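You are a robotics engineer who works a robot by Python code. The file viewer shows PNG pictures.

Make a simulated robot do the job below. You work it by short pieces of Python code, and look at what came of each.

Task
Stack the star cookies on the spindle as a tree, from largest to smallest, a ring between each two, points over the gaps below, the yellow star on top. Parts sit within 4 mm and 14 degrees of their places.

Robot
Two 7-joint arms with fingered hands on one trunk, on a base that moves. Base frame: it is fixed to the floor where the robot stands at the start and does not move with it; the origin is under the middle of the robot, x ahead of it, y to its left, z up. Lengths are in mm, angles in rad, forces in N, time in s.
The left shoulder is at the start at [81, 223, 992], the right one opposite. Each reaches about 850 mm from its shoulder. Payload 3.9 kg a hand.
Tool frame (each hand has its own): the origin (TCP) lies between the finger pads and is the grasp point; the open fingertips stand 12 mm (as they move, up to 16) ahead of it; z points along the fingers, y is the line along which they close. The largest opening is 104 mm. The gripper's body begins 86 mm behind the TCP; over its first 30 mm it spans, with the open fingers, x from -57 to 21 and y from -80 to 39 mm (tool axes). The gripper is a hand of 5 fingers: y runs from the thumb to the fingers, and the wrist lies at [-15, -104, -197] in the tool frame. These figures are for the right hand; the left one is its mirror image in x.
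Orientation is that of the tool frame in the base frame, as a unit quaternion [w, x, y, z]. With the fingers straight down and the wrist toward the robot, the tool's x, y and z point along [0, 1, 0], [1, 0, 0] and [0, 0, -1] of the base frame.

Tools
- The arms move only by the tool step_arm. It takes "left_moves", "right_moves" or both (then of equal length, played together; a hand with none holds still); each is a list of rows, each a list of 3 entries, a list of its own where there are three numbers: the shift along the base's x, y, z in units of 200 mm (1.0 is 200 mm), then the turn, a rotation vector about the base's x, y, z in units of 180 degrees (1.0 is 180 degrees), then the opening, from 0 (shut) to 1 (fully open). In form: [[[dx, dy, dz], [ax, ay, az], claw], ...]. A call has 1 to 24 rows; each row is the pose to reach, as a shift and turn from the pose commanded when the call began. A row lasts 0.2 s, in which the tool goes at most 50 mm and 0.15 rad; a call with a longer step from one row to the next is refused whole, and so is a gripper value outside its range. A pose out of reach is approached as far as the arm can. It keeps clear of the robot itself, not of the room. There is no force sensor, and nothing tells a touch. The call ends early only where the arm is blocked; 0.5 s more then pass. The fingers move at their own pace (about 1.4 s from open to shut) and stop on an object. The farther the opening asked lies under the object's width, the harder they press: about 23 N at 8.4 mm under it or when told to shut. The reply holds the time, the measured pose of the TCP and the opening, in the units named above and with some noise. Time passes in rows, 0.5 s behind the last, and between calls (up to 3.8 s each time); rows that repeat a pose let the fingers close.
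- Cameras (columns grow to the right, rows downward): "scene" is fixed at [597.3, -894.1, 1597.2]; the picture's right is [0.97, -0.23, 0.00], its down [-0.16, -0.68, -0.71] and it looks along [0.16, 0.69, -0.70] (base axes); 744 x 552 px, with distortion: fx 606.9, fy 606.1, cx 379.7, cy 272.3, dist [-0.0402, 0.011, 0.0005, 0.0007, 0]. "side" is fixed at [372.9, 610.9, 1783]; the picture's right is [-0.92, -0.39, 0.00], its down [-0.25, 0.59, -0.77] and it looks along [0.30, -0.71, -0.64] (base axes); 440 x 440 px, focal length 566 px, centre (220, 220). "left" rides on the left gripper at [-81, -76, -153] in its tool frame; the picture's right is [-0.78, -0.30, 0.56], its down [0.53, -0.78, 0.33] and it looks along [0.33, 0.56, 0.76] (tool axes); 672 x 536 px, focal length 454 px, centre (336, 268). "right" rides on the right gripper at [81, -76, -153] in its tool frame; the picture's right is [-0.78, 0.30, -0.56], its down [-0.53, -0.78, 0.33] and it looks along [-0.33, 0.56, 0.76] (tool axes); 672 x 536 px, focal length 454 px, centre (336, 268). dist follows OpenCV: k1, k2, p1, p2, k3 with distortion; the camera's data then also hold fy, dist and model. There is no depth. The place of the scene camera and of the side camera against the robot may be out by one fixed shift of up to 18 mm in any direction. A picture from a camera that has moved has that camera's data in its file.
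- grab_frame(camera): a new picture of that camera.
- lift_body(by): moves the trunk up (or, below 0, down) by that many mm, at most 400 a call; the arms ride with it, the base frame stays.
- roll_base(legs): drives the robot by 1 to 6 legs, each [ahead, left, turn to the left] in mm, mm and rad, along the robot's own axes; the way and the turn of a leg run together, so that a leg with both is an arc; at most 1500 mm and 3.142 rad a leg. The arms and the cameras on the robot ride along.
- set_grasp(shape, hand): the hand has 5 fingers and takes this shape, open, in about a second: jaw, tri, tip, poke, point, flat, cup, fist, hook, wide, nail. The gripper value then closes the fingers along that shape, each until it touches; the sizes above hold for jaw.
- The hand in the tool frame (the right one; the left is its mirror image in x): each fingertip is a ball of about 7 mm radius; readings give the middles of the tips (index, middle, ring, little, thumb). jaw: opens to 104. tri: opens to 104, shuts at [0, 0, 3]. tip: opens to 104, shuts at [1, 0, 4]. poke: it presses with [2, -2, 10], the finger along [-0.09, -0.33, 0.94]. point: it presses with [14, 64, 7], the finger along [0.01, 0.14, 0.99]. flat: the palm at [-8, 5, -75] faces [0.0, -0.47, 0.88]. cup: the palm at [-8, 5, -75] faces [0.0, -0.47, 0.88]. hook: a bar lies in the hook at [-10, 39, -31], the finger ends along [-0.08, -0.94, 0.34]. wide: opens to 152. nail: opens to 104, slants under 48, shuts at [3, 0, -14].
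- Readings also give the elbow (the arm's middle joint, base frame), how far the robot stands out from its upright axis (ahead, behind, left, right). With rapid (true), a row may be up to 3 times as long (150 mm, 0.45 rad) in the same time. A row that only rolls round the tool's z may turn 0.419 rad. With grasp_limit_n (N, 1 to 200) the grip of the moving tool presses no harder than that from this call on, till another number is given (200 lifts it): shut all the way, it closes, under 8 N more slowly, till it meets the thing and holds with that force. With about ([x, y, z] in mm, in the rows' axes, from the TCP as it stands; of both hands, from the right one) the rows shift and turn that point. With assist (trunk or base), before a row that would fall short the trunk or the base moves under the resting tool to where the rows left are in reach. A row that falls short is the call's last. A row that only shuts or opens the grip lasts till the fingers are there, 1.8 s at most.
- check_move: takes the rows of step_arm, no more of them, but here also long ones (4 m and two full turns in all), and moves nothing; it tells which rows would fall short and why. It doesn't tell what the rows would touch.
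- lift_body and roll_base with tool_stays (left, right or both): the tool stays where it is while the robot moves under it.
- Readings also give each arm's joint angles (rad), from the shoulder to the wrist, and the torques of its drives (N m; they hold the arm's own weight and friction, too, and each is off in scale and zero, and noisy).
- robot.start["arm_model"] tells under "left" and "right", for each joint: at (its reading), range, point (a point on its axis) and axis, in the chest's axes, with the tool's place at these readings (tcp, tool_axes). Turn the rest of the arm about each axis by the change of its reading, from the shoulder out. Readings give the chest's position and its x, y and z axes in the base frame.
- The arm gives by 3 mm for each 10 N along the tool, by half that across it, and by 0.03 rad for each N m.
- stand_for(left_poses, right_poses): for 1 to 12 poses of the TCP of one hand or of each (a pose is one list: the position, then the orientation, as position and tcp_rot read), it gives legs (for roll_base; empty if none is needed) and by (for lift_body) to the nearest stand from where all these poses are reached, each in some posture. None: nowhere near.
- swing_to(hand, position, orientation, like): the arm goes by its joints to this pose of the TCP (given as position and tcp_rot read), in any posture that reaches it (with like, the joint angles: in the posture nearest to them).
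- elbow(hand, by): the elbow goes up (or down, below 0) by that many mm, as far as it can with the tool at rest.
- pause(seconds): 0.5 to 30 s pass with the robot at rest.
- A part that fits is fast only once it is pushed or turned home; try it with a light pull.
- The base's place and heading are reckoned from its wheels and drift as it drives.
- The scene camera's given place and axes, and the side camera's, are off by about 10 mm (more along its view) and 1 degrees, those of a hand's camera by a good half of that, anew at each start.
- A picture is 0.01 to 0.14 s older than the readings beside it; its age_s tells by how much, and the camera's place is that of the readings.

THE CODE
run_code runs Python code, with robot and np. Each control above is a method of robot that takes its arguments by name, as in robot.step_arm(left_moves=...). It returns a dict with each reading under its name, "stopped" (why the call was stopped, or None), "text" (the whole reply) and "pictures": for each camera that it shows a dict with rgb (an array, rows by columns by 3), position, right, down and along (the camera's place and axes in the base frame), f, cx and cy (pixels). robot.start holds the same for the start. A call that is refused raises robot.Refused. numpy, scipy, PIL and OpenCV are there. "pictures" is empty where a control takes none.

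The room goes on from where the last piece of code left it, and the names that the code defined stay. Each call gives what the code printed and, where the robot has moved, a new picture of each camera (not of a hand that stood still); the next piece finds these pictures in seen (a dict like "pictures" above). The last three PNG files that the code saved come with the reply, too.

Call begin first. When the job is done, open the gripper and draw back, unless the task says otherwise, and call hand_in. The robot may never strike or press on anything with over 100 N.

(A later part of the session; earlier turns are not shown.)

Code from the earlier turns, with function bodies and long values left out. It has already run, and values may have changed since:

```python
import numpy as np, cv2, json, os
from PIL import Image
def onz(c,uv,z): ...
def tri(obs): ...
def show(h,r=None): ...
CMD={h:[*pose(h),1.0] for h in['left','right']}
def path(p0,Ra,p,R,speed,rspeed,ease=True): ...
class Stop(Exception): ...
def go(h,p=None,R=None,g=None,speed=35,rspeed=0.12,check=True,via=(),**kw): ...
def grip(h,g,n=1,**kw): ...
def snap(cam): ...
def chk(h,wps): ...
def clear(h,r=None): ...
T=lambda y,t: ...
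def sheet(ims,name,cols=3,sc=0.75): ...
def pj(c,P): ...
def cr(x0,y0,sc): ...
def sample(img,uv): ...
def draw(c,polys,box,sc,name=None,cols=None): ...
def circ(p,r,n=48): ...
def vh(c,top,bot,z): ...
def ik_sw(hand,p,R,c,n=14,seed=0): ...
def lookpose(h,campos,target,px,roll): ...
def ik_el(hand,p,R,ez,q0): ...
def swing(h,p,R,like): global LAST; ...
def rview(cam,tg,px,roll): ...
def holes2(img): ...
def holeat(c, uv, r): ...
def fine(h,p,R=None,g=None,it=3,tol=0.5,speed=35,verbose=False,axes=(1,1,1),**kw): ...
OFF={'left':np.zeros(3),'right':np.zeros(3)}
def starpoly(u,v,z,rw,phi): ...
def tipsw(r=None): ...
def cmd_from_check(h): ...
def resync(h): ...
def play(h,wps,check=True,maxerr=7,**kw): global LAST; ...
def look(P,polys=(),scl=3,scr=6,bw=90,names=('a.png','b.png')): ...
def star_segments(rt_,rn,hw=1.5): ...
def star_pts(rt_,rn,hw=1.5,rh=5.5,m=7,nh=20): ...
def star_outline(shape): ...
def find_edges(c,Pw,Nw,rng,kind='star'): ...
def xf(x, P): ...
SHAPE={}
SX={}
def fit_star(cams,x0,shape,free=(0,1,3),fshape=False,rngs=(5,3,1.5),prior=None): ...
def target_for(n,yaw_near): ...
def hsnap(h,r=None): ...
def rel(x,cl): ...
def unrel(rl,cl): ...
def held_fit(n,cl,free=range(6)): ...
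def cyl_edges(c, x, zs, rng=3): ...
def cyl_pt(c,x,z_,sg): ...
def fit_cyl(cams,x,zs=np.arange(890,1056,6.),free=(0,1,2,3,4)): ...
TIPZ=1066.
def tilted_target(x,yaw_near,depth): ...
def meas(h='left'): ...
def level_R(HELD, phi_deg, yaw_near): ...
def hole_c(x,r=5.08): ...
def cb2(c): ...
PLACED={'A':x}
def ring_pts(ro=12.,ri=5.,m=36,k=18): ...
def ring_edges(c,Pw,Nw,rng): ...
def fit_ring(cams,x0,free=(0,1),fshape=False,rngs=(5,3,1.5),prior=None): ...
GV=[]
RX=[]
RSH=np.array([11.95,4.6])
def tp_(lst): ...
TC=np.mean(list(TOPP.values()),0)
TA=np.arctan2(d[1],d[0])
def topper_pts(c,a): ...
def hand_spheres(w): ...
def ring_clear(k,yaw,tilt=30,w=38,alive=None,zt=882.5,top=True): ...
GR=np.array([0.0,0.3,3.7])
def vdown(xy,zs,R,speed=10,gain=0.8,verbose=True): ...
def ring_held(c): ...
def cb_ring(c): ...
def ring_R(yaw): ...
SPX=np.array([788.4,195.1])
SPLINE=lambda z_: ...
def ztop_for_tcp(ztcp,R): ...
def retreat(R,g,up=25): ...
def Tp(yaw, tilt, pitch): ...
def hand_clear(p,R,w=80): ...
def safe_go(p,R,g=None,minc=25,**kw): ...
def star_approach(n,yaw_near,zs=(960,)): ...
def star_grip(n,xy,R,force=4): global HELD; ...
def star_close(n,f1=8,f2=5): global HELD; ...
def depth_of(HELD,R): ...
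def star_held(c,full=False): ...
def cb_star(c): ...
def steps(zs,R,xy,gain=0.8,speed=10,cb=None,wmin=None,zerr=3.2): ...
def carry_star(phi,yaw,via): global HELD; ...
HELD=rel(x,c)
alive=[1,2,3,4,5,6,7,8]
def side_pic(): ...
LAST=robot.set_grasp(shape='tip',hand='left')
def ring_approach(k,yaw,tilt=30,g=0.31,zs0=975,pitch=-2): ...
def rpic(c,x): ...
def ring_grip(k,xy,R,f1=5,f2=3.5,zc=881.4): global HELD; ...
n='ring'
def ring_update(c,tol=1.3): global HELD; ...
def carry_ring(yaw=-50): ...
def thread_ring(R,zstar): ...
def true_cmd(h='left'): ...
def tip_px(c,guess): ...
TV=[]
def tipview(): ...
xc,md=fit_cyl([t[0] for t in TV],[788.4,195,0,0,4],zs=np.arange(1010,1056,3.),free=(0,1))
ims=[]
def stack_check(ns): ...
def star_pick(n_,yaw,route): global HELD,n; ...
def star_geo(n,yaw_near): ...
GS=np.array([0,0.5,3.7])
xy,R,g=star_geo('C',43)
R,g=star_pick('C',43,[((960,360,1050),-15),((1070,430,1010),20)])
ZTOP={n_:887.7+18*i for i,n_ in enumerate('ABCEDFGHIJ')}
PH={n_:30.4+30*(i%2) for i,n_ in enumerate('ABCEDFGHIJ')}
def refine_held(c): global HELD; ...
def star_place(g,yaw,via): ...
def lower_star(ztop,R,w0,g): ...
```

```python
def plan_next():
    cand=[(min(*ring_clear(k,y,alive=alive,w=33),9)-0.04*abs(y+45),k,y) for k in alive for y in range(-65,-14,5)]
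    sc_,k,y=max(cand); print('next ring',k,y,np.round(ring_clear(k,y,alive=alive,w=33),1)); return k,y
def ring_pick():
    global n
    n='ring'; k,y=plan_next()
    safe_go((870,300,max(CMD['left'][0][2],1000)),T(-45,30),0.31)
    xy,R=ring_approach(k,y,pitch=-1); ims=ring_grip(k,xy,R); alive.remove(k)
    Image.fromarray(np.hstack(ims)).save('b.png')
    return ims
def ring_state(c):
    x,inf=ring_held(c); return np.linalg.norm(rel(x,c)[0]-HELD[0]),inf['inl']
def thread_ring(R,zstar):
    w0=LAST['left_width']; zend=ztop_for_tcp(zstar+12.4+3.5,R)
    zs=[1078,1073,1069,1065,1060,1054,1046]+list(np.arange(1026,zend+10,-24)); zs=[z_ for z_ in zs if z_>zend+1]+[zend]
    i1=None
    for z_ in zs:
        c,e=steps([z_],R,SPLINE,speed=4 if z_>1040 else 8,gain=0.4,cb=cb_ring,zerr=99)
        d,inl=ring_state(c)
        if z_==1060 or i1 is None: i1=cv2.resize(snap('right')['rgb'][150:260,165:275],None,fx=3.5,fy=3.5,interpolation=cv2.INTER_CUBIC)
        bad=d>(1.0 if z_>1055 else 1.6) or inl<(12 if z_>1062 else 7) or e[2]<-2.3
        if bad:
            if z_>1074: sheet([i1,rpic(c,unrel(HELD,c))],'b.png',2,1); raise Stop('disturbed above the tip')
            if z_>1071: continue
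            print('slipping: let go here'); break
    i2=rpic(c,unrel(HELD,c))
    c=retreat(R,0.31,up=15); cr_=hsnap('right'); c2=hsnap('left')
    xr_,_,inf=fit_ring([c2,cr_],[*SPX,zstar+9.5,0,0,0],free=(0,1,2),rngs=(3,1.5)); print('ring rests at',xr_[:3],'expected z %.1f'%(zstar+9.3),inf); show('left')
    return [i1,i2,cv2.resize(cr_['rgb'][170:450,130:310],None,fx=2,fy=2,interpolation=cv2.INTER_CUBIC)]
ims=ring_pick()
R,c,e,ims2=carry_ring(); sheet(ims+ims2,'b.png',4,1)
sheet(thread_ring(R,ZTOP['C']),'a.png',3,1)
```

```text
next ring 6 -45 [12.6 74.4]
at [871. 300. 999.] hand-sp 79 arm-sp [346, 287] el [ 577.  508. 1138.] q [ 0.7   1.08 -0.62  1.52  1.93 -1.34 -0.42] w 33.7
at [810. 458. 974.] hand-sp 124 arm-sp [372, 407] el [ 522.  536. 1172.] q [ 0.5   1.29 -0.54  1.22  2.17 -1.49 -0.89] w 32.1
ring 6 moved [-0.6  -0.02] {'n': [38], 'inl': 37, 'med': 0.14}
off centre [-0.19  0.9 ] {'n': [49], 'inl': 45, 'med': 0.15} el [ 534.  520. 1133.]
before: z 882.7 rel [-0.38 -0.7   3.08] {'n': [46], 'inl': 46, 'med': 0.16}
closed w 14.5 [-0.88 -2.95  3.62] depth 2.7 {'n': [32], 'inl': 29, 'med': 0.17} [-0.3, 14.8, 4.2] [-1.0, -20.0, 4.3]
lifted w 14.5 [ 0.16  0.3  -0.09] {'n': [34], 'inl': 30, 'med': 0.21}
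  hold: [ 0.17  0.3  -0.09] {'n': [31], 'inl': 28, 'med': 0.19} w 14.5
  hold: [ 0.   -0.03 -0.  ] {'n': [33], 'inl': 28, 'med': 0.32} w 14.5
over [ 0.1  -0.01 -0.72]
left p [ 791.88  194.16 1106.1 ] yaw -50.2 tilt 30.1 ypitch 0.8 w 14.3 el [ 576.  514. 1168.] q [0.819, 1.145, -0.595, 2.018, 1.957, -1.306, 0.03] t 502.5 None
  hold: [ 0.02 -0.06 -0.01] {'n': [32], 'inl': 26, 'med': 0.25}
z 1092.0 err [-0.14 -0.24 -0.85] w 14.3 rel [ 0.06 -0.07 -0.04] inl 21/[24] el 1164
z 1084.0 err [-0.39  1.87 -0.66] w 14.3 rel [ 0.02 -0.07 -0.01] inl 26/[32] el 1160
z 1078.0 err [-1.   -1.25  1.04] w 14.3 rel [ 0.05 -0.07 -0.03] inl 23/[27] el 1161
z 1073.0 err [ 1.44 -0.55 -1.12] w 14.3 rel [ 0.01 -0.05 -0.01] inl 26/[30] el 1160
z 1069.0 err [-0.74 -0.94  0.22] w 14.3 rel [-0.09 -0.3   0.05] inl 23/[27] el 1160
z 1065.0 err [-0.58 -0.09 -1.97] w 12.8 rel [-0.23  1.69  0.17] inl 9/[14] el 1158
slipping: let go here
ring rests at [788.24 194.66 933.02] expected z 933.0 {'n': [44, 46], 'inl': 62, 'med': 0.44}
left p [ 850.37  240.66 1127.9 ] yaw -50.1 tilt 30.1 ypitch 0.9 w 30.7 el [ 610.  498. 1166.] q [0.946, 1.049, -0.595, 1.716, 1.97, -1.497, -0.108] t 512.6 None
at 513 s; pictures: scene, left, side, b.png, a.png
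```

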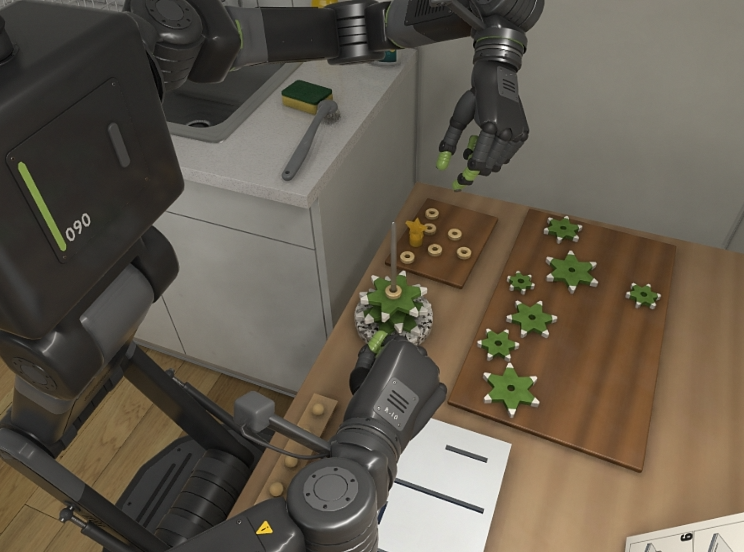

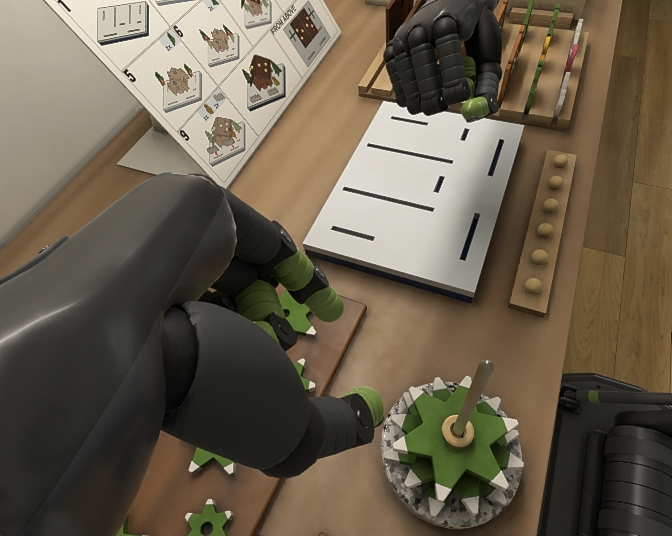

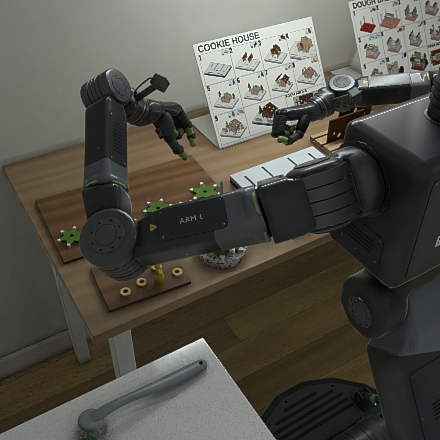

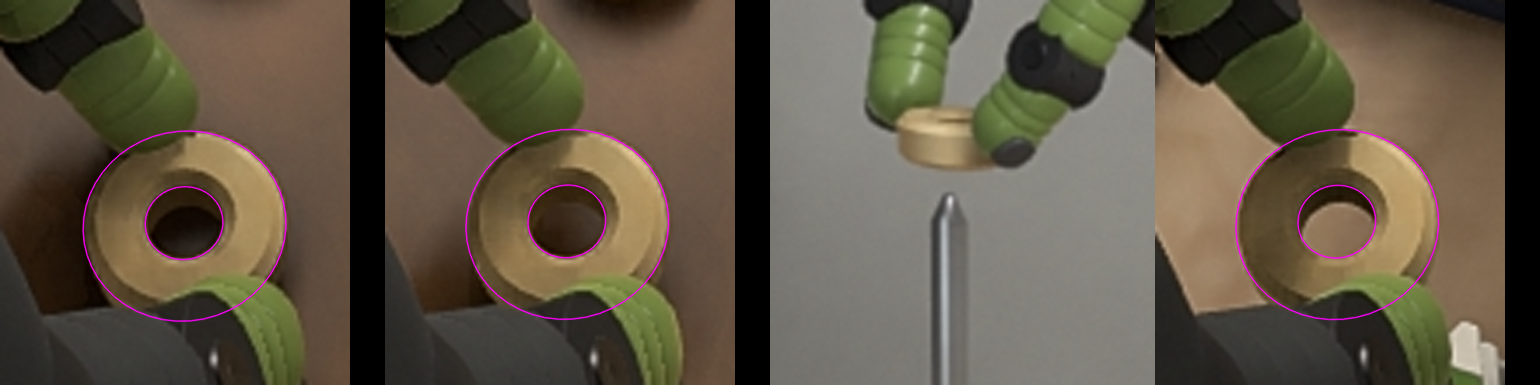

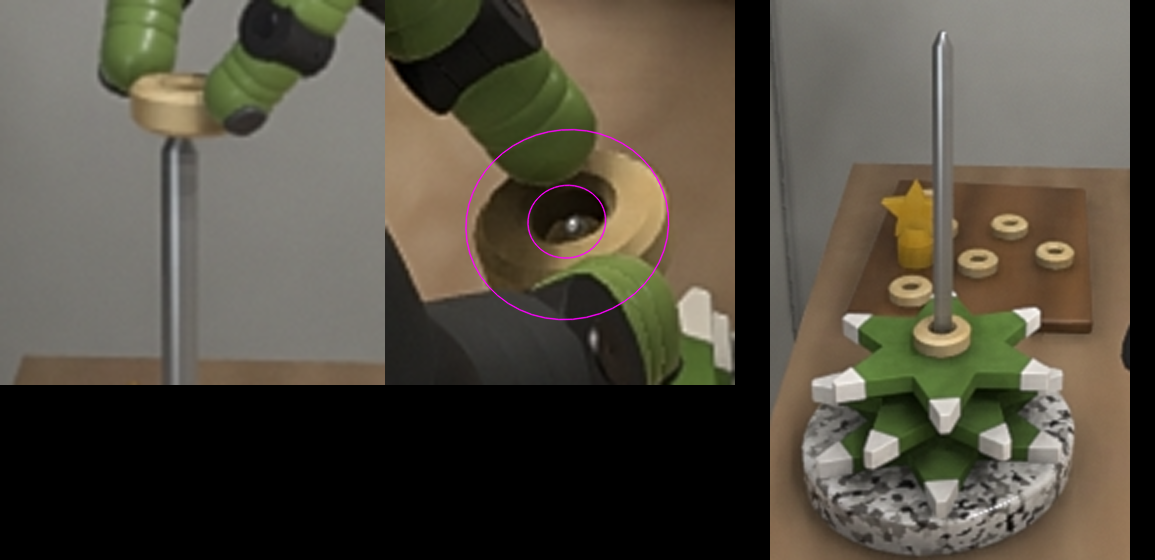

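```python
R,g=star_pick('E',10,[((950,320,1060),-20)])
sheet(star_place(g,-30,[((1025,378,940),None),((930,310,965),T(-15,30))]),'b.png',2,1)
```

```text
at [ 951.  321. 1058.] hand-sp 94 arm-sp [339, 313] el [ 598.  505. 1156.] q [ 0.87  1.07 -0.64  1.47  1.76 -1.2  -0.  ] w 64.2
at [1031.  384.  985.] hand-sp 173 arm-sp [328, 299] el [ 606.  492. 1134.] q [ 0.81  1.   -0.7   1.3   1.44 -0.88  0.37] w 64.2
at [1032.  384.  952.] hand-sp 219 arm-sp [324, 291] el [ 605.  486. 1122.] q [ 0.76  0.97 -0.69  1.25  1.44 -0.83  0.31] w 64.2
 z 925 err [-1.02 -0.24 -1.66]
E at [1031.4   382.71] [0.11 0.4 ] -0.14980452780497525 {'n': [70], 'inl': 66, 'med': 0.18}
 z 906 err [ 0.48 -0.63  0.37]
 z 896 err [0.83 0.77 1.04]
([315, 282], array([ 607.,  474., 1102.]), array([ 907.,  478., 1059.]))
E off centre [0.01 0.56] {'n': [71], 'inl': 70, 'med': 0.26}
before: z 882.1 [0.02 0.03] [-0.04  0.39  4.81] {'n': [70], 'inl': 67, 'med': 0.26} [312, 280]
still open 52.8
closed w 47.3 (2rn 47.1) depth 4.1 [ 0.09 -0.39  4.72] {'n': [61], 'inl': 55, 'med': 0.25}
lifted w 47.3 rel [ 0.15 -0.47 -0.09] phi -20.6 free dz -1.4 tilt [-0.35 -0.18] inl 54/56
held [ 0.37 -0.72  4.95] dz -0.3 {'n': [63], 'inl': 56, 'med': 0.31}
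left p [ 789.65  195.67 1110.4 ] yaw -29.2 tilt 30.4 ypitch -0.1 w 47.2 el [ 533.  536. 1200.] q [0.717, 1.328, -0.552, 2.213, 1.792, -1.054, 0.415] t 531.9 None
over: err [ 1.    1.25 -1.57] rel [-0.1   0.88  0.06] phi -59.5 free dz -1.2 tilt [-0.52 -0.05] inl 47/46
z 1091.0 err [ 0.66 -0.28  1.65] w 47.2 rel [-0.   -0.01  0.  ] phi -59.7 free dz -0.5 tilt [-0.12  0.45] inl 46/45 el 1201
z 1081.0 err [ 0.19  0.75 -0.56] w 47.2 rel [ 0.02 -0.02 -0.01] phi -59.6 free dz -0.5 tilt [-0.11 -0.01] inl 47/44 el 1200
z 1072.0 err [-1.65 -0.47  0.86] w 47.2 rel [ 0.02 -0.04 -0.01] phi -59.6 free dz -0.8 tilt [-0.12 -0.18] inl 48/45 el 1199
z 1066.0 err [ 0.27  0.25 -0.13] w 47.2 rel [ 0.03 -0.07 -0.02] phi -59.5 free dz -0.6 tilt [-0.26 -0.39] inl 49/49 el 1197
z 1059.0 err [-0.6  -0.11 -0.24] w 47.3 rel [-0.11 -0.    0.06] phi -59.3 free dz -1.5 tilt [-0.63 -0.78] inl 46/47 el 1199
z 1047.0 err [-0.75 -0.17 -1.28] w 47.3 rel [-0.08 -0.12  0.05] phi -59.2 free dz -3.2 tilt [-1.75 -1.49] inl 35/38 el 1193
z 1017.0 err [-0.87 -1.01 -0.02] w 47.3  el 1185
z 987.0 err [ 0.35 -1.26  0.14] w 47.9  el 1178
z 949.7 err [ 0.31 -0.68 -0.25] w 47.1  el 1162
z 942.7 err [1.3  0.34 0.85] w 47.0  el 1159
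before release phi -59.6 [ 0.03  0.14 -0.02] {'n': [48], 'inl': 40, 'med': 0.3}
placed E [787.06 195.95 944.34] [-59.45   0.91   0.41] {'n': [52, 93], 'inl': 111, 'med': 0.39}
  right cam [788.51 195.95 941.53] [-59.28   0.57   0.19] {'n': [92], 'inl': 83, 'med': 0.25}
left p [ 824.6   259.34 1012.5 ] yaw -29.3 tilt 30.5 ypitch -0.2 w 65.0 el [ 514.  539. 1189.] q [0.503, 1.34, -0.62, 1.95, 1.887, -0.911, -0.021] t 549.2 None
at 549 s; pictures: scene, left, side, a.png, b.png
```

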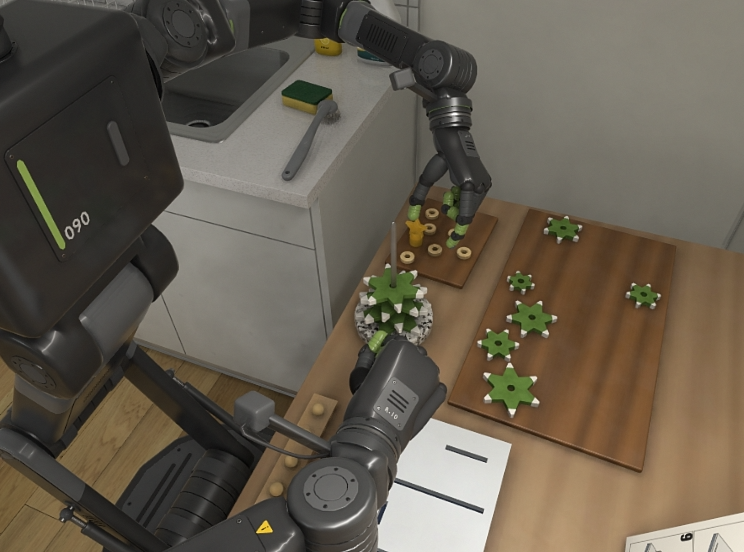

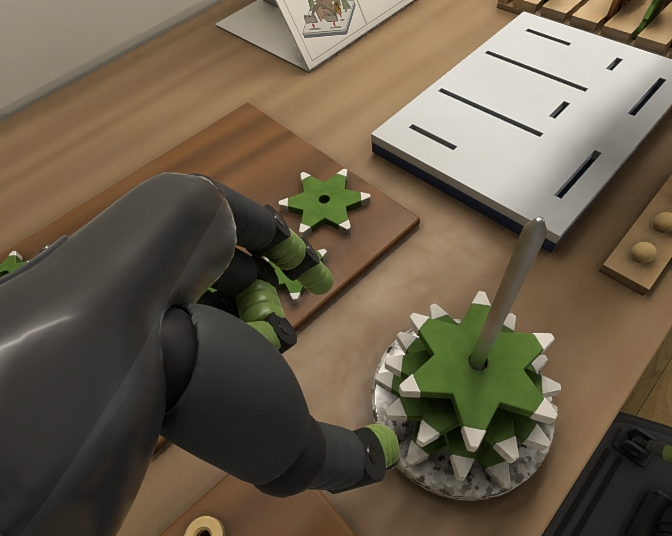

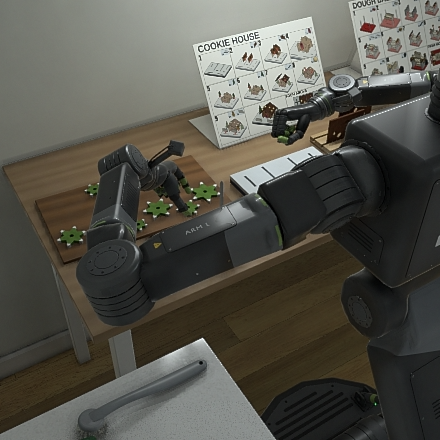

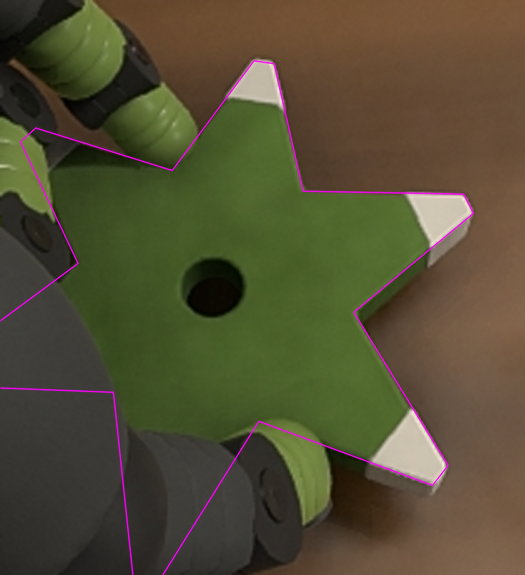

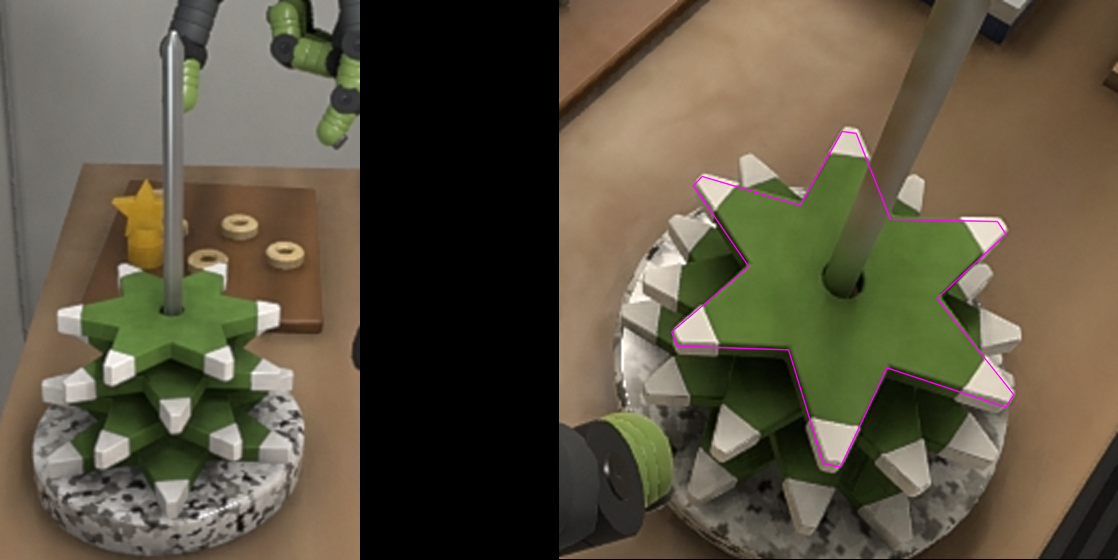

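```python
def hand_clear(p,R,w=80):
    S=np.vstack([hand_spheres(w),[(-81,-76,-153,30),(-40,-80,-155,20),(15,-104,-197,55),(15,-80,-165,42)]]); C=S[:,:3]@R.T+p
    rr=np.hypot(*(C[:,:2]-SPX).T)
    d=(np.hypot(rr,np.maximum(C[:,2]-TIPZ,0))-S[:,3]-4).min()
    for n_ in PLACED:
        d=min(d,(np.hypot(np.maximum(rr-SHAPE[n_][0],0),np.maximum(np.abs(C[:,2]-ZTOP[n_]+4)-4,0))-S[:,3]).min())
    return d
RB=0.9
def ring_job(zstar):
    global SPX
    ims=ring_pick(); S0=SPX.copy()
    try:
        SPX=S0-RB*np.array([np.cos(np.radians(-50)),np.sin(np.radians(-50))])
        R,c,e,ims2=carry_ring(); sheet(ims+ims2,'b.png',4,1)
        out=thread_ring(R,zstar)
    finally: SPX=S0
    sheet(out,'a.png',3,1)
ring_job(ZTOP['E'])
```

```text
next ring 7 -35 [10.5 51.2]
at [ 869.  301. 1013.] hand-sp 76 arm-sp [349, 290] el [ 575.  510. 1146.] q [ 0.72  1.1  -0.63  1.54  1.94 -1.34 -0.4 ] w 32.9
at [773. 449. 974.] hand-sp 103 arm-sp [380, 416] el [ 475.  553. 1256.] q [ 0.2   1.61 -0.62  1.49  2.57 -1.09 -0.97] w 32.9
ring 7 moved [ 0.59 -1.02] {'n': [37], 'inl': 37, 'med': 0.07}
off centre [ 0.8  -0.29] {'n': [51], 'inl': 48, 'med': 0.12} el [ 485.  548. 1196.]
before: z 883.4 rel [-0.9  -0.71  4.19] {'n': [47], 'inl': 46, 'med': 0.15}
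closed w 17.8 [-0.96 -1.7   3.97] depth 3.0 {'n': [41], 'inl': 37, 'med': 0.14} [0.4, 15.5, 3.9] [-0.8, -17.7, 2.7]
lifted w 15.8 [ 0.18 -0.25 -0.11] {'n': [32], 'inl': 31, 'med': 0.19}
  hold: [ 0.18 -0.26 -0.11] {'n': [30], 'inl': 30, 'med': 0.16} w 15.8
  hold: [-0. -0.  0.] {'n': 0, 'inl': 0, 'med': 9} w 0.0
Traceback (most recent call last):
  File "code80", line 19, in <module>
    ring_job(ZTOP['E'])
    ~~~~~~~~^^^^^^^^^^^
  File "code80", line 15, in ring_job
    R,c,e,ims2=carry_ring(); sheet(ims+ims2,'b.png',4,1)
               ~~~~~~~~~~^^
  File "code71", line 14, in carry_ring
    go('left',(875,290,955),R,via=[(np.r_[p0[:2],950],None)],speed=25,rspeed=0.08); c=meas(); ring_update(c)
                                                                                              ~~~~~~~~~~~^^^
  File "code71", line 9, in ring_update
    Image.fromarray(rpic(c,x)).save('b.png'); raise Stop('ring moved in the hand')
                                              ^^^^^^^^^^^^^^^^^^^^^^^^^^^^^^^^^^^^
Stop: ring moved in the hand
at 565 s; pictures: scene, left, side, b.png
```

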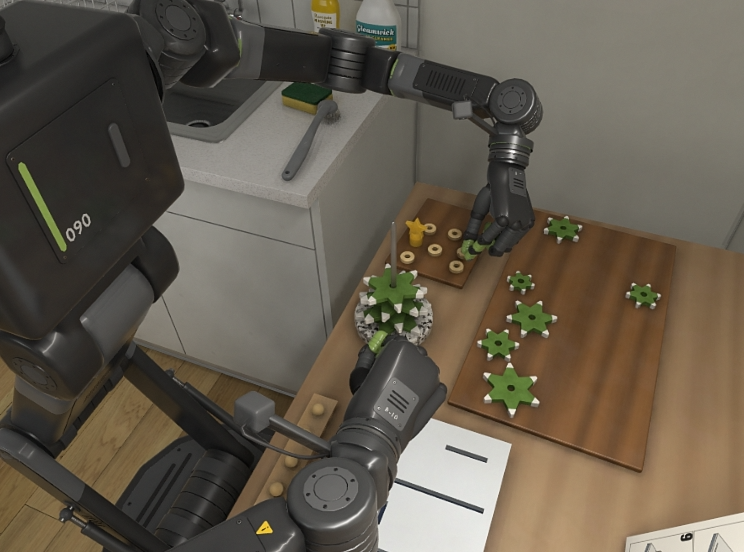

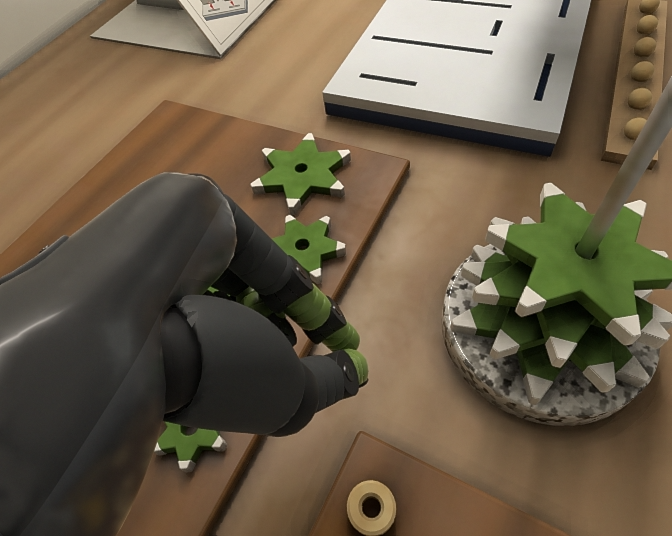

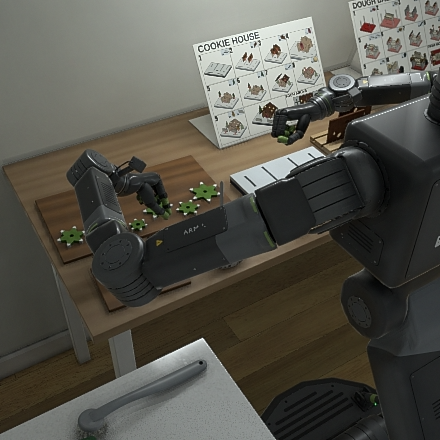

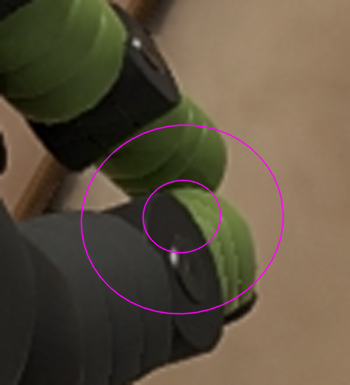

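```python
alive.append(7); grip('left',0.31)
safe_go((880,420,990),T(-45,30)); c1=meas()
safe_go((872,480,950),T(-45,30)); c2=meas()
P=onz(hsnap('left'),(0,0),880)  # dummy
x,_,inf=fit_ring([c1],[852,328,880.2,0,0,0],rngs=(12,7,3,1.5)); print('ring7',x[:2],inf); RX[7][:2]=x[:2]
for k in alive:
    x,_,inf=fit_ring([c1,c2],np.r_[RX[k][:2],880.2,0,0,0],rngs=(4,2,1.5)); print(k,x[:2],x[:2]-RX[k][:2],inf)
f=cr(250,180,1.8)
for nm,p in [('far right',(353,52)),('far left',(111,358)),('near left',(437,598)),('near right',(648,188))]: print(nm,onz(GV[1],f(*p),870)[0])
safe_go((872,485,915),T(-45,30)); c3=meas()
CN=onz(GV[1],f(111,358),870)[0]
edge=[np.array([CN+[-60,0,0],CN,CN+[0,-60,0]])]
sheet([draw(c1,[xf(RX[7],circ((0,0,-1),12))[0]],(280,200,620,536),2),draw(c3,edge,(280,260,460,440),4)],'a.png',2,1)
```

```text
at [879. 421. 989.] hand-sp 80 arm-sp [345, 361] el [ 586.  509. 1153.] q [ 0.8   1.09 -0.65  1.09  1.99 -1.56 -0.76] w 31.7
at [873. 481. 948.] hand-sp 182 arm-sp [331, 358] el [ 609.  495. 1147.] q [ 0.86  1.01 -0.66  0.74  1.92 -1.67 -1.02] w 31.7
ring7 [850.08 330.29] {'n': [54], 'inl': 54, 'med': 0.06}
1 [853.34 366.55] [ 0.67 -0.6 ] {'n': [54, 54], 'inl': 71, 'med': 0.27}
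2 [805.32 357.09] [-0.05 -0.15] {'n': [54, 54], 'inl': 68, 'med': 0.25}
3 [767.34 324.81] [ 0.82 -0.44] {'n': [54, 47], 'inl': 62, 'med': 0.23}
4 [826.15 406.19] [ 0.73 -0.52] {'n': [54, 53], 'inl': 67, 'med': 0.26}
5 [780.56 405.05] [ 0.81 -0.61] {'n': [54, 54], 'inl': 64, 'med': 0.29}
7 [850.12 330.45] [0.04 0.16] {'n': [54, 54], 'inl': 74, 'med': 0.3}
far right [868.88 296.67 870.  ]
far left [885.21 482.14 870.  ]
near left [749.73 495.44 870.  ]
near right [732.52 309.06 870.  ]
at [874. 485. 914.] hand-sp 217 arm-sp [317, 337] el [ 625.  481. 1137.] q [ 0.88  0.94 -0.67  0.58  1.88 -1.67 -1.13] w 31.7
at 570 s; pictures: scene, left, side, a.png
```

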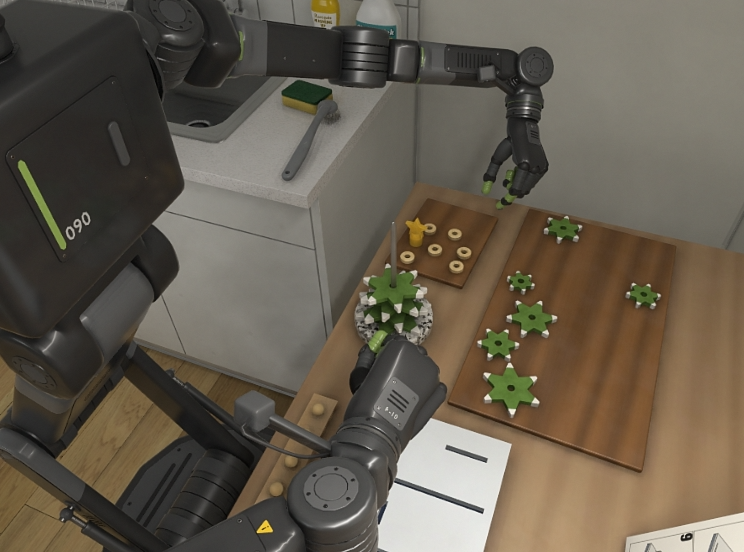

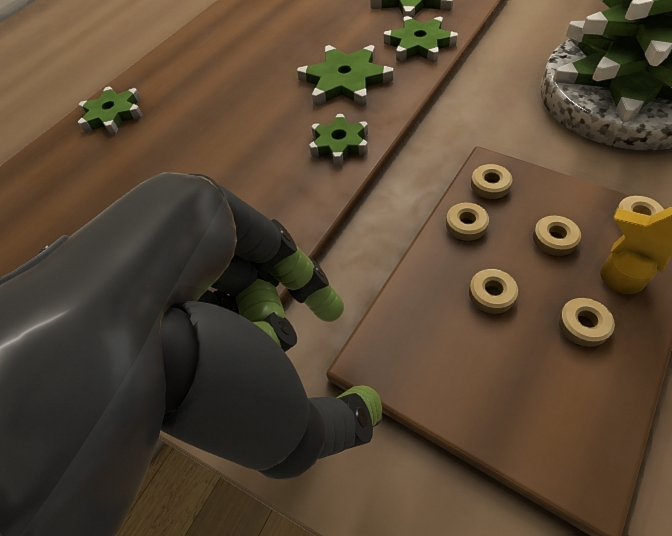

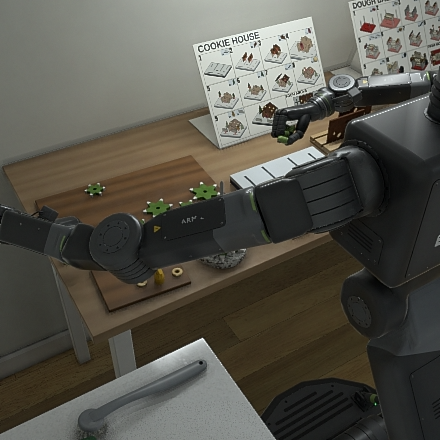

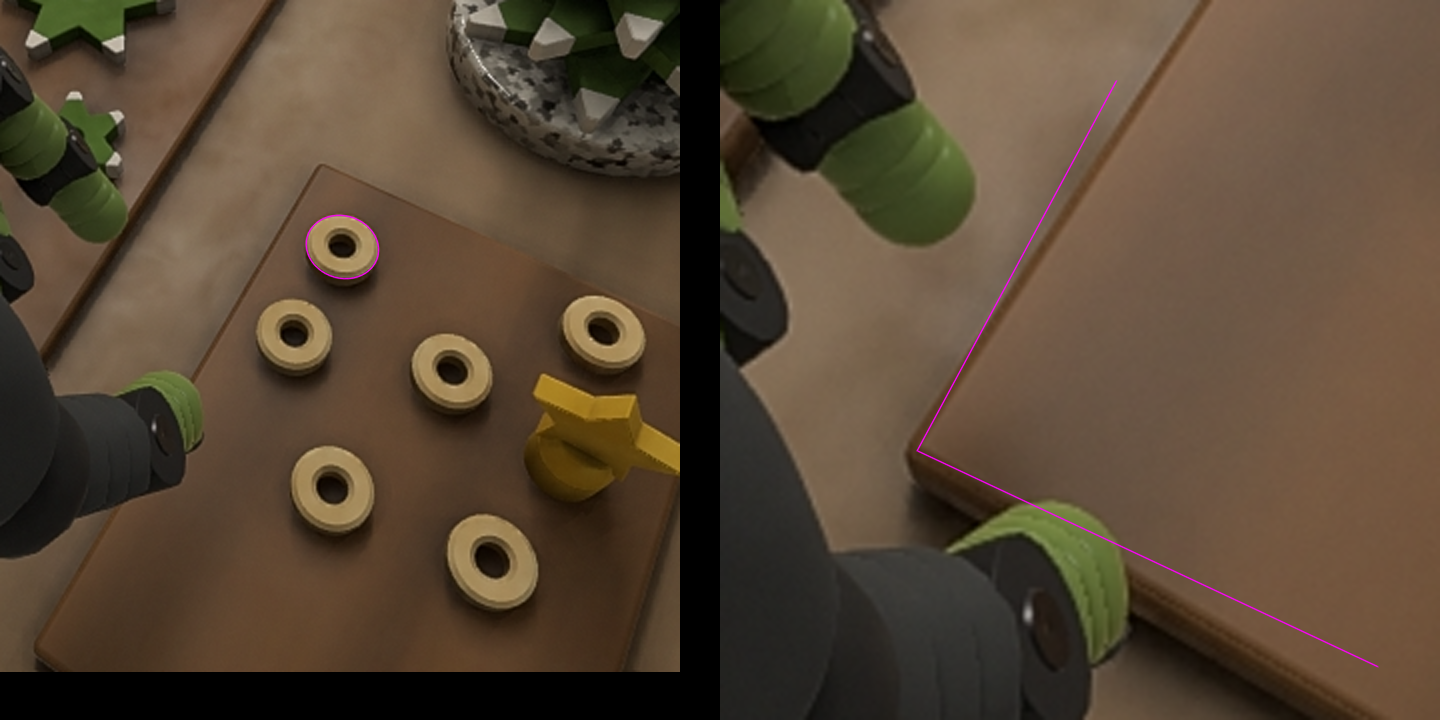

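```python
e1=np.array([np.cos(np.radians(-5.3)),np.sin(np.radians(-5.3))]); e2=np.array([-e1[1],e1[0]])
CORNER=np.array([885.0,482.0]); SPOT=CORNER-7.5*e1-5.8*e2; TL=26; YC=-44
def topper_d(p,R,w=22):
    S=hand_spheres(w); C=S[:,:3]@R.T+p
    return np.min(np.linalg.norm(C[:,None]-topper_pts(TC,TA)[None],axis=2)-S[:,3:4])
def topper_pts(c,a):
    e=np.array([np.cos(a),np.sin(a),0]);nn=np.array([-e[1],e[0],0]);c=np.r_[c[:2],0]
    P=[circ(c+[0,0,z_],11,12) for z_ in(875,885)]
    for s_,z_ in[(0,927),(0,920),(5,914),(-5,914),(19.5,912.5),(-19.5,912.5),(12,913),(-12,913),(12,890),(-12,890),(8,903),(-8,903)]:
        P.append(np.array([c+e*s_+nn*t+[0,0,z_] for t in(-3.2,3.2)]))
    return np.vstack(P)
def plan_next():
    cand=[(min(*ring_clear(k,y,tilt=TL,alive=alive,w=33),9)-0.04*abs(y+48)+0.002*RX[k][0],k,y) for k in alive for y in range(-65,-14,5)]
    sc_,k,y=max(cand); print('next ring',k,y,np.round(ring_clear(k,y,tilt=TL,alive=alive,w=33),1)); return k,y
def ring_to_corner(k,y,vias=()):
    global n
    n='ring'
    xy,R=ring_approach(k,y,tilt=TL,pitch=-0.7); ims=ring_grip(k,xy,R,zc=881.0)
    ring_update(meas(),tol=2)
    Rc=ring_R(YC); zc=899.; p0=CMD['left'][0]
    end=np.r_[SPOT-(Rc@HELD[0])[:2],zc]
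    wp=[(np.r_[p0[:2],zc],R)]+[(np.r_[v,zc],Rc) for v in vias]+[(end,Rc)]
    md=min(topper_d(a,b) for i in range(len(wp)-1) for a,b in path(*wp[i],*wp[i+1],8,0.1)); print('topper clearance on the way %.0f'%md)
    if md<4: raise Stop('topper')
    OFF['left']=np.zeros(3); go('left',end,Rc,via=wp[:-1],speed=15,rspeed=0.06)
    c=meas(); x,inf=ring_held(c); print('  hold',rel(x,c)[0]-HELD[0],inf,LAST['left_width'])
    if inf['inl']<12: raise Stop('ring lost or tipped')
    c,e=steps([892,886,881.5,880.2],Rc,SPOT,speed=4,gain=0.7)
    grip('left',0.30); RX[k][:2]=SPOT
    return ims
def corner_grip(k):
    global HELD
    Rc=Tp(YC,TL,0); c=meas(); x,_,inf=fit_ring([c],np.r_[RX[k][:2],880.2,0,0,0],rngs=(7,4,1.5)); d=CORNER-x[:2]; print('on corner, from the edges %.1f %.1f'%(d@e1,d@e2),inf)
    if inf['inl']<25 or min(d@e1,d@e2)<3: raise Stop('corner')
    RX[k][:2]=x[:2]; xy=x[:2]-(Rc@GR)[:2]
    c,e=vdown(xy,[881,879.3],Rc,speed=3,gain=0.5,verbose=False)
    x,_,inf=fit_ring([c],x); print('before: z %.1f'%c['tcp'][0][2],rel(x,c)[0],inf)
    if inf['inl']<20 or abs(((x[:3]-c['tcp'][0]-Rc@GR)@np.cross([0,0,1],Rc[:,1])))>2.2: raise Stop('not seated')
    i0=draw(c,[xf(x,circ((0,0,-1),12))[0]],(285,285,405,415),3)
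    for i in range(3):
        grip('left',0.0,2,grasp_limit_n=5)
        if LAST['left_width']<25: break
    c=meas(); x,_,inf=fit_ring([c],x,rngs=(7,4,1.5)); HELD=rel(x,c); print('closed w',LAST['left_width'],HELD[0],'depth %.1f'%depth_of(HELD,Rc),inf,LAST['left_fingertips'][0],LAST['left_fingertips'][4])
    i1=rpic(c,x)
    go('left',CMD['left'][0]+[0,0,14],speed=6)
    c=meas(); x,inf=ring_held(c); print('lifted w',LAST['left_width'],rel(x,c)[0]-HELD[0],inf)
    return [i0,i1,rpic(c,x)]
print(chk('left',[(np.r_[SPOT,878],Tp(YC,TL,0))])[:22])
safe_go((870,450,975),T(-45,TL))
k,y=plan_next(); ims=ring_to_corner(k,y); ims+=corner_grip(k); sheet(ims,'a.png',5,0.9)
```

```text
every row is in reach

at [872. 448. 973.] hand-sp 197 arm-sp [352, 376] el [ 575.  516. 1156.] q [ 0.76  1.13 -0.65  1.08  1.99 -1.52 -0.86] w 31.7
next ring 5 -50 [10.7 15.8]
at [780. 408. 977.] hand-sp 127 arm-sp [380, 370] el [ 491.  550. 1217.] q [ 0.35  1.46 -0.58  1.56  2.28 -1.25 -0.91] w 31.7
ring 5 moved [-0.92 -0.29] {'n': [38], 'inl': 38, 'med': 0.15}
off centre [ 0.45 -1.38] {'n': [40], 'inl': 37, 'med': 0.14} el [ 504.  539. 1171.]
before: z 882.8 rel [-0.94  1.08  3.36] {'n': [44], 'inl': 43, 'med': 0.17}
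closed w 15.6 [-2.09 -1.07  3.79] depth 2.5 {'n': [28], 'inl': 15, 'med': 0.55} [0.2, 14.5, 3.6] [-0.7, -20.2, 3.2]
lifted w 15.5 [ 0.04 -0.46 -0.03] {'n': [22], 'inl': 13, 'med': 0.36}
  hold: [-0.03 -0.6   0.01] {'n': [18], 'inl': 11, 'med': 0.52} w 15.5
Traceback (most recent call last):
  File "code82", line 51, in <module>
    k,y=plan_next(); ims=ring_to_corner(k,y); ims+=corner_grip(k); sheet(ims,'a.png',5,0.9)
                         ~~~~~~~~~~~~~~^^^^^
  File "code82", line 20, in ring_to_corner
    ring_update(meas(),tol=2)
    ~~~~~~~~~~~^^^^^^^^^^^^^^
  File "code71", line 9, in ring_update
    Image.fromarray(rpic(c,x)).save('b.png'); raise Stop('ring moved in the hand')
                                              ^^^^^^^^^^^^^^^^^^^^^^^^^^^^^^^^^^^^
Stop: ring moved in the hand
at 582 s; pictures: scene, left, side, b.png
```

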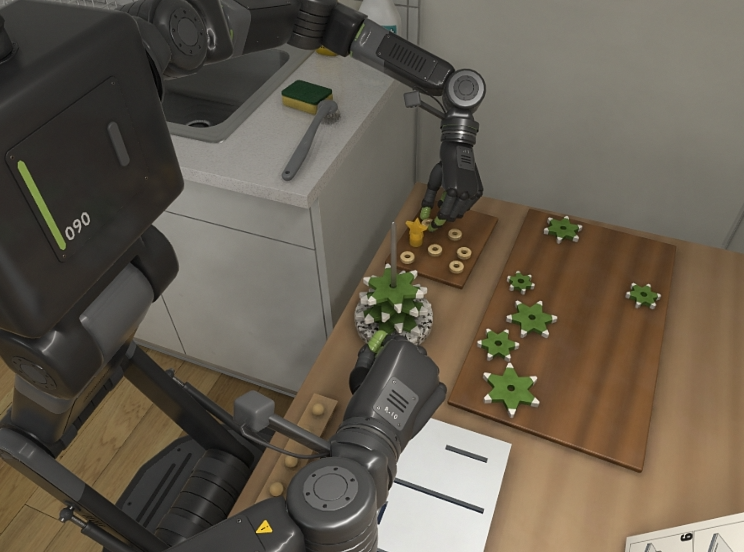

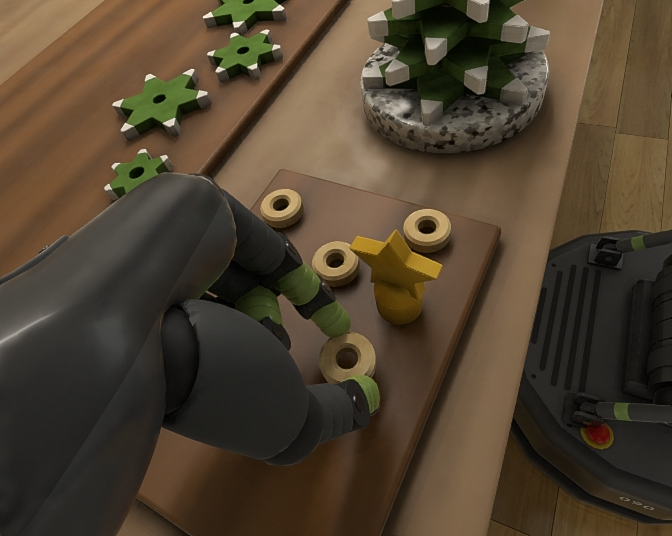

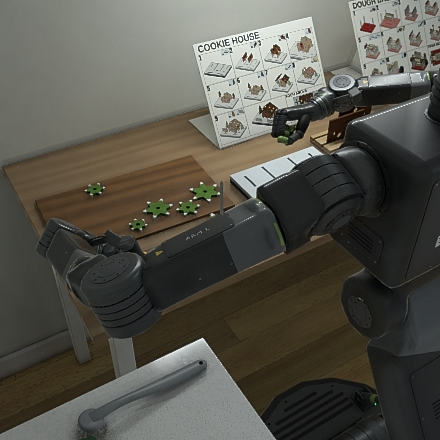

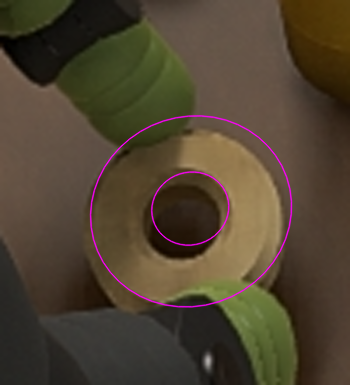

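```python
def fit_ring_ms(c,x0,span=2.4,st=1.2):
    best=None
    for du in np.arange(-span,span+.01,st):
        for dv_ in np.arange(-span,span+.01,st):
            x=np.array(x0,float); x[:2]+=[du,dv_]
            P,N=ring_pts(*RSH); Pw,Rm=xf(x,P); c['up']=Rm[:,2]; q,n2,ok=ring_edges(c,Pw,N@Rm.T,2)
            d=np.abs(((pj(c,Pw)-q)*n2).sum(1)); sc_=(np.exp(-(d/1.5)**2)*ok)@np.r_[np.ones(36),2*np.ones(18)]
            if best is None or sc_>best[0]: best=(sc_,x)
    x,_,inf=fit_ring([c],best[1],rngs=(2,1.5)); return x,inf
c=meas(); x,inf=fit_ring_ms(c,unrel(HELD,c)); HELD=rel(x,c); print(HELD[0],inf)
def ring_grip(k,xy,R,f1=5,f2=3.5,zc=881.2):
    global HELD
    c,e=vdown(xy,[888,884,zc],R,speed=4,gain=0.5,verbose=False)
    x,_,inf=fit_ring([c],np.r_[RX[k][:2],880.2,0,0,0]); print('before: z %.1f'%c['tcp'][0][2],'rel',rel(x,c)[0],inf)
    if inf['inl']<20 or abs(((x[:3]-c['tcp'][0]-R@GR)@np.cross([0,0,1],R[:,1])))>2.2 or c['tcp'][0][2]>884.6: raise Stop('not seated')
    for i in range(4):
        grip('left',0.0,2,grasp_limit_n=f1)
        if LAST['left_width']<23.5: break
        print('still open',LAST['left_width']); go('left',CMD['left'][0]+[0,0,0.3])
    c=meas(); x[:2]=(c['tcp'][0]+R@[-0.7,-1.5,3.7])[:2]; x,inf=fit_ring_ms(c,x); HELD=rel(x,c); print('closed w',LAST['left_width'],HELD[0],'depth %.1f'%depth_of(HELD,R),inf)
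    i1=rpic(c,x)
    go('left',CMD['left'][0]+[0,0,12],speed=6,grasp_limit_n=f2)
    c=meas(); x,inf=ring_held(c); print('lifted w',LAST['left_width'],rel(x,c)[0]-HELD[0],inf)
    return [i1,rpic(c,x)]
def to_corner(k,vias=()):
    R=CMD['left'][1]; Rc=ring_R(YC); zc=899.; p0=CMD['left'][0]
    end=np.r_[SPOT-(Rc@HELD[0])[:2],zc]
    wp=[(np.r_[p0[:2],zc],R)]+[(np.r_[v,zc],Rc) for v in vias]+[(end,Rc)]
    md=min(topper_d(a,b) for i in range(len(wp)-1) for a,b in path(*wp[i],*wp[i+1],8,0.1)); print('topper clearance on the way %.0f'%md)
    if md<4: raise Stop('topper')
    OFF['left']=np.zeros(3); go('left',end,Rc,via=wp[:-1],speed=15,rspeed=0.06)
    c=meas(); x,inf=ring_held(c); print('  hold',rel(x,c)[0]-HELD[0],inf,LAST['left_width'])
    if inf['inl']<12: raise Stop('ring lost or tipped')
    c,e=steps([892,886,881.5,880.2],Rc,SPOT,speed=4,gain=0.7)
    grip('left',0.30); RX[k][:2]=SPOT
def corner_grip(k):
    global HELD
    Rc=Tp(YC,TL,0); c=meas(); x,inf=fit_ring_ms(c,np.r_[RX[k][:2],880.2,0,0,0],3.6); d=CORNER-x[:2]; print('on corner, from the edges %.1f %.1f'%(d@e1,d@e2),inf)
    if inf['inl']<25 or min(d@e1,d@e2)<3: raise Stop('corner')
    RX[k][:2]=x[:2]; xy=x[:2]-(Rc@(GR+[0,-0.8,0]))[:2]
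    c,e=vdown(xy,[881,879.3],Rc,speed=3,gain=0.5,verbose=False)
    x,inf=fit_ring_ms(c,x,1.2); print('before: z %.1f'%c['tcp'][0][2],rel(x,c)[0],inf)
    if inf['inl']<20 or abs(((x[:3]-c['tcp'][0]-Rc@GR)@np.cross([0,0,1],Rc[:,1])))>2.2: raise Stop('not seated')
    i0=draw(c,[xf(x,circ((0,0,-1),12))[0]],(285,285,405,415),3)
    for i in range(3):
        grip('left',0.0,2,grasp_limit_n=5)
        if LAST['left_width']<25: break
    c=meas(); x,inf=fit_ring_ms(c,x,3.6); HELD=rel(x,c); print('closed w',LAST['left_width'],HELD[0],'depth %.1f'%depth_of(HELD,Rc),inf,LAST['left_fingertips'][0],LAST['left_fingertips'][4])
    i1=rpic(c,x)
    go('left',CMD['left'][0]+[0,0,14],speed=6)
    c=meas(); x,inf=ring_held(c); print('lifted w',LAST['left_width'],rel(x,c)[0]-HELD[0],inf)
    return [i0,i1,rpic(c,x)]
to_corner(5); ims=corner_grip(5); sheet(ims,'a.png',3,1)
```

```text
[-0.73 -2.98  3.1 ] {'n': [28], 'inl': 25, 'med': 0.17}
topper clearance on the way 19
  hold [ 0.  0. -0.] {'n': 0, 'inl': 0, 'med': 9} 4.5
Traceback (most recent call last):
  File "code83", line 54, in <module>
    to_corner(5); ims=corner_grip(5); sheet(ims,'a.png',3,1)
    ~~~~~~~~~^^^
  File "code83", line 34, in to_corner
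    if inf['inl']<12: raise Stop('ring lost or tipped')
                      ^^^^^^^^^^^^^^^^^^^^^^^^^^^^^^^^^
Stop: ring lost or tipped
at 585 s; pictures: scene, left, side
```

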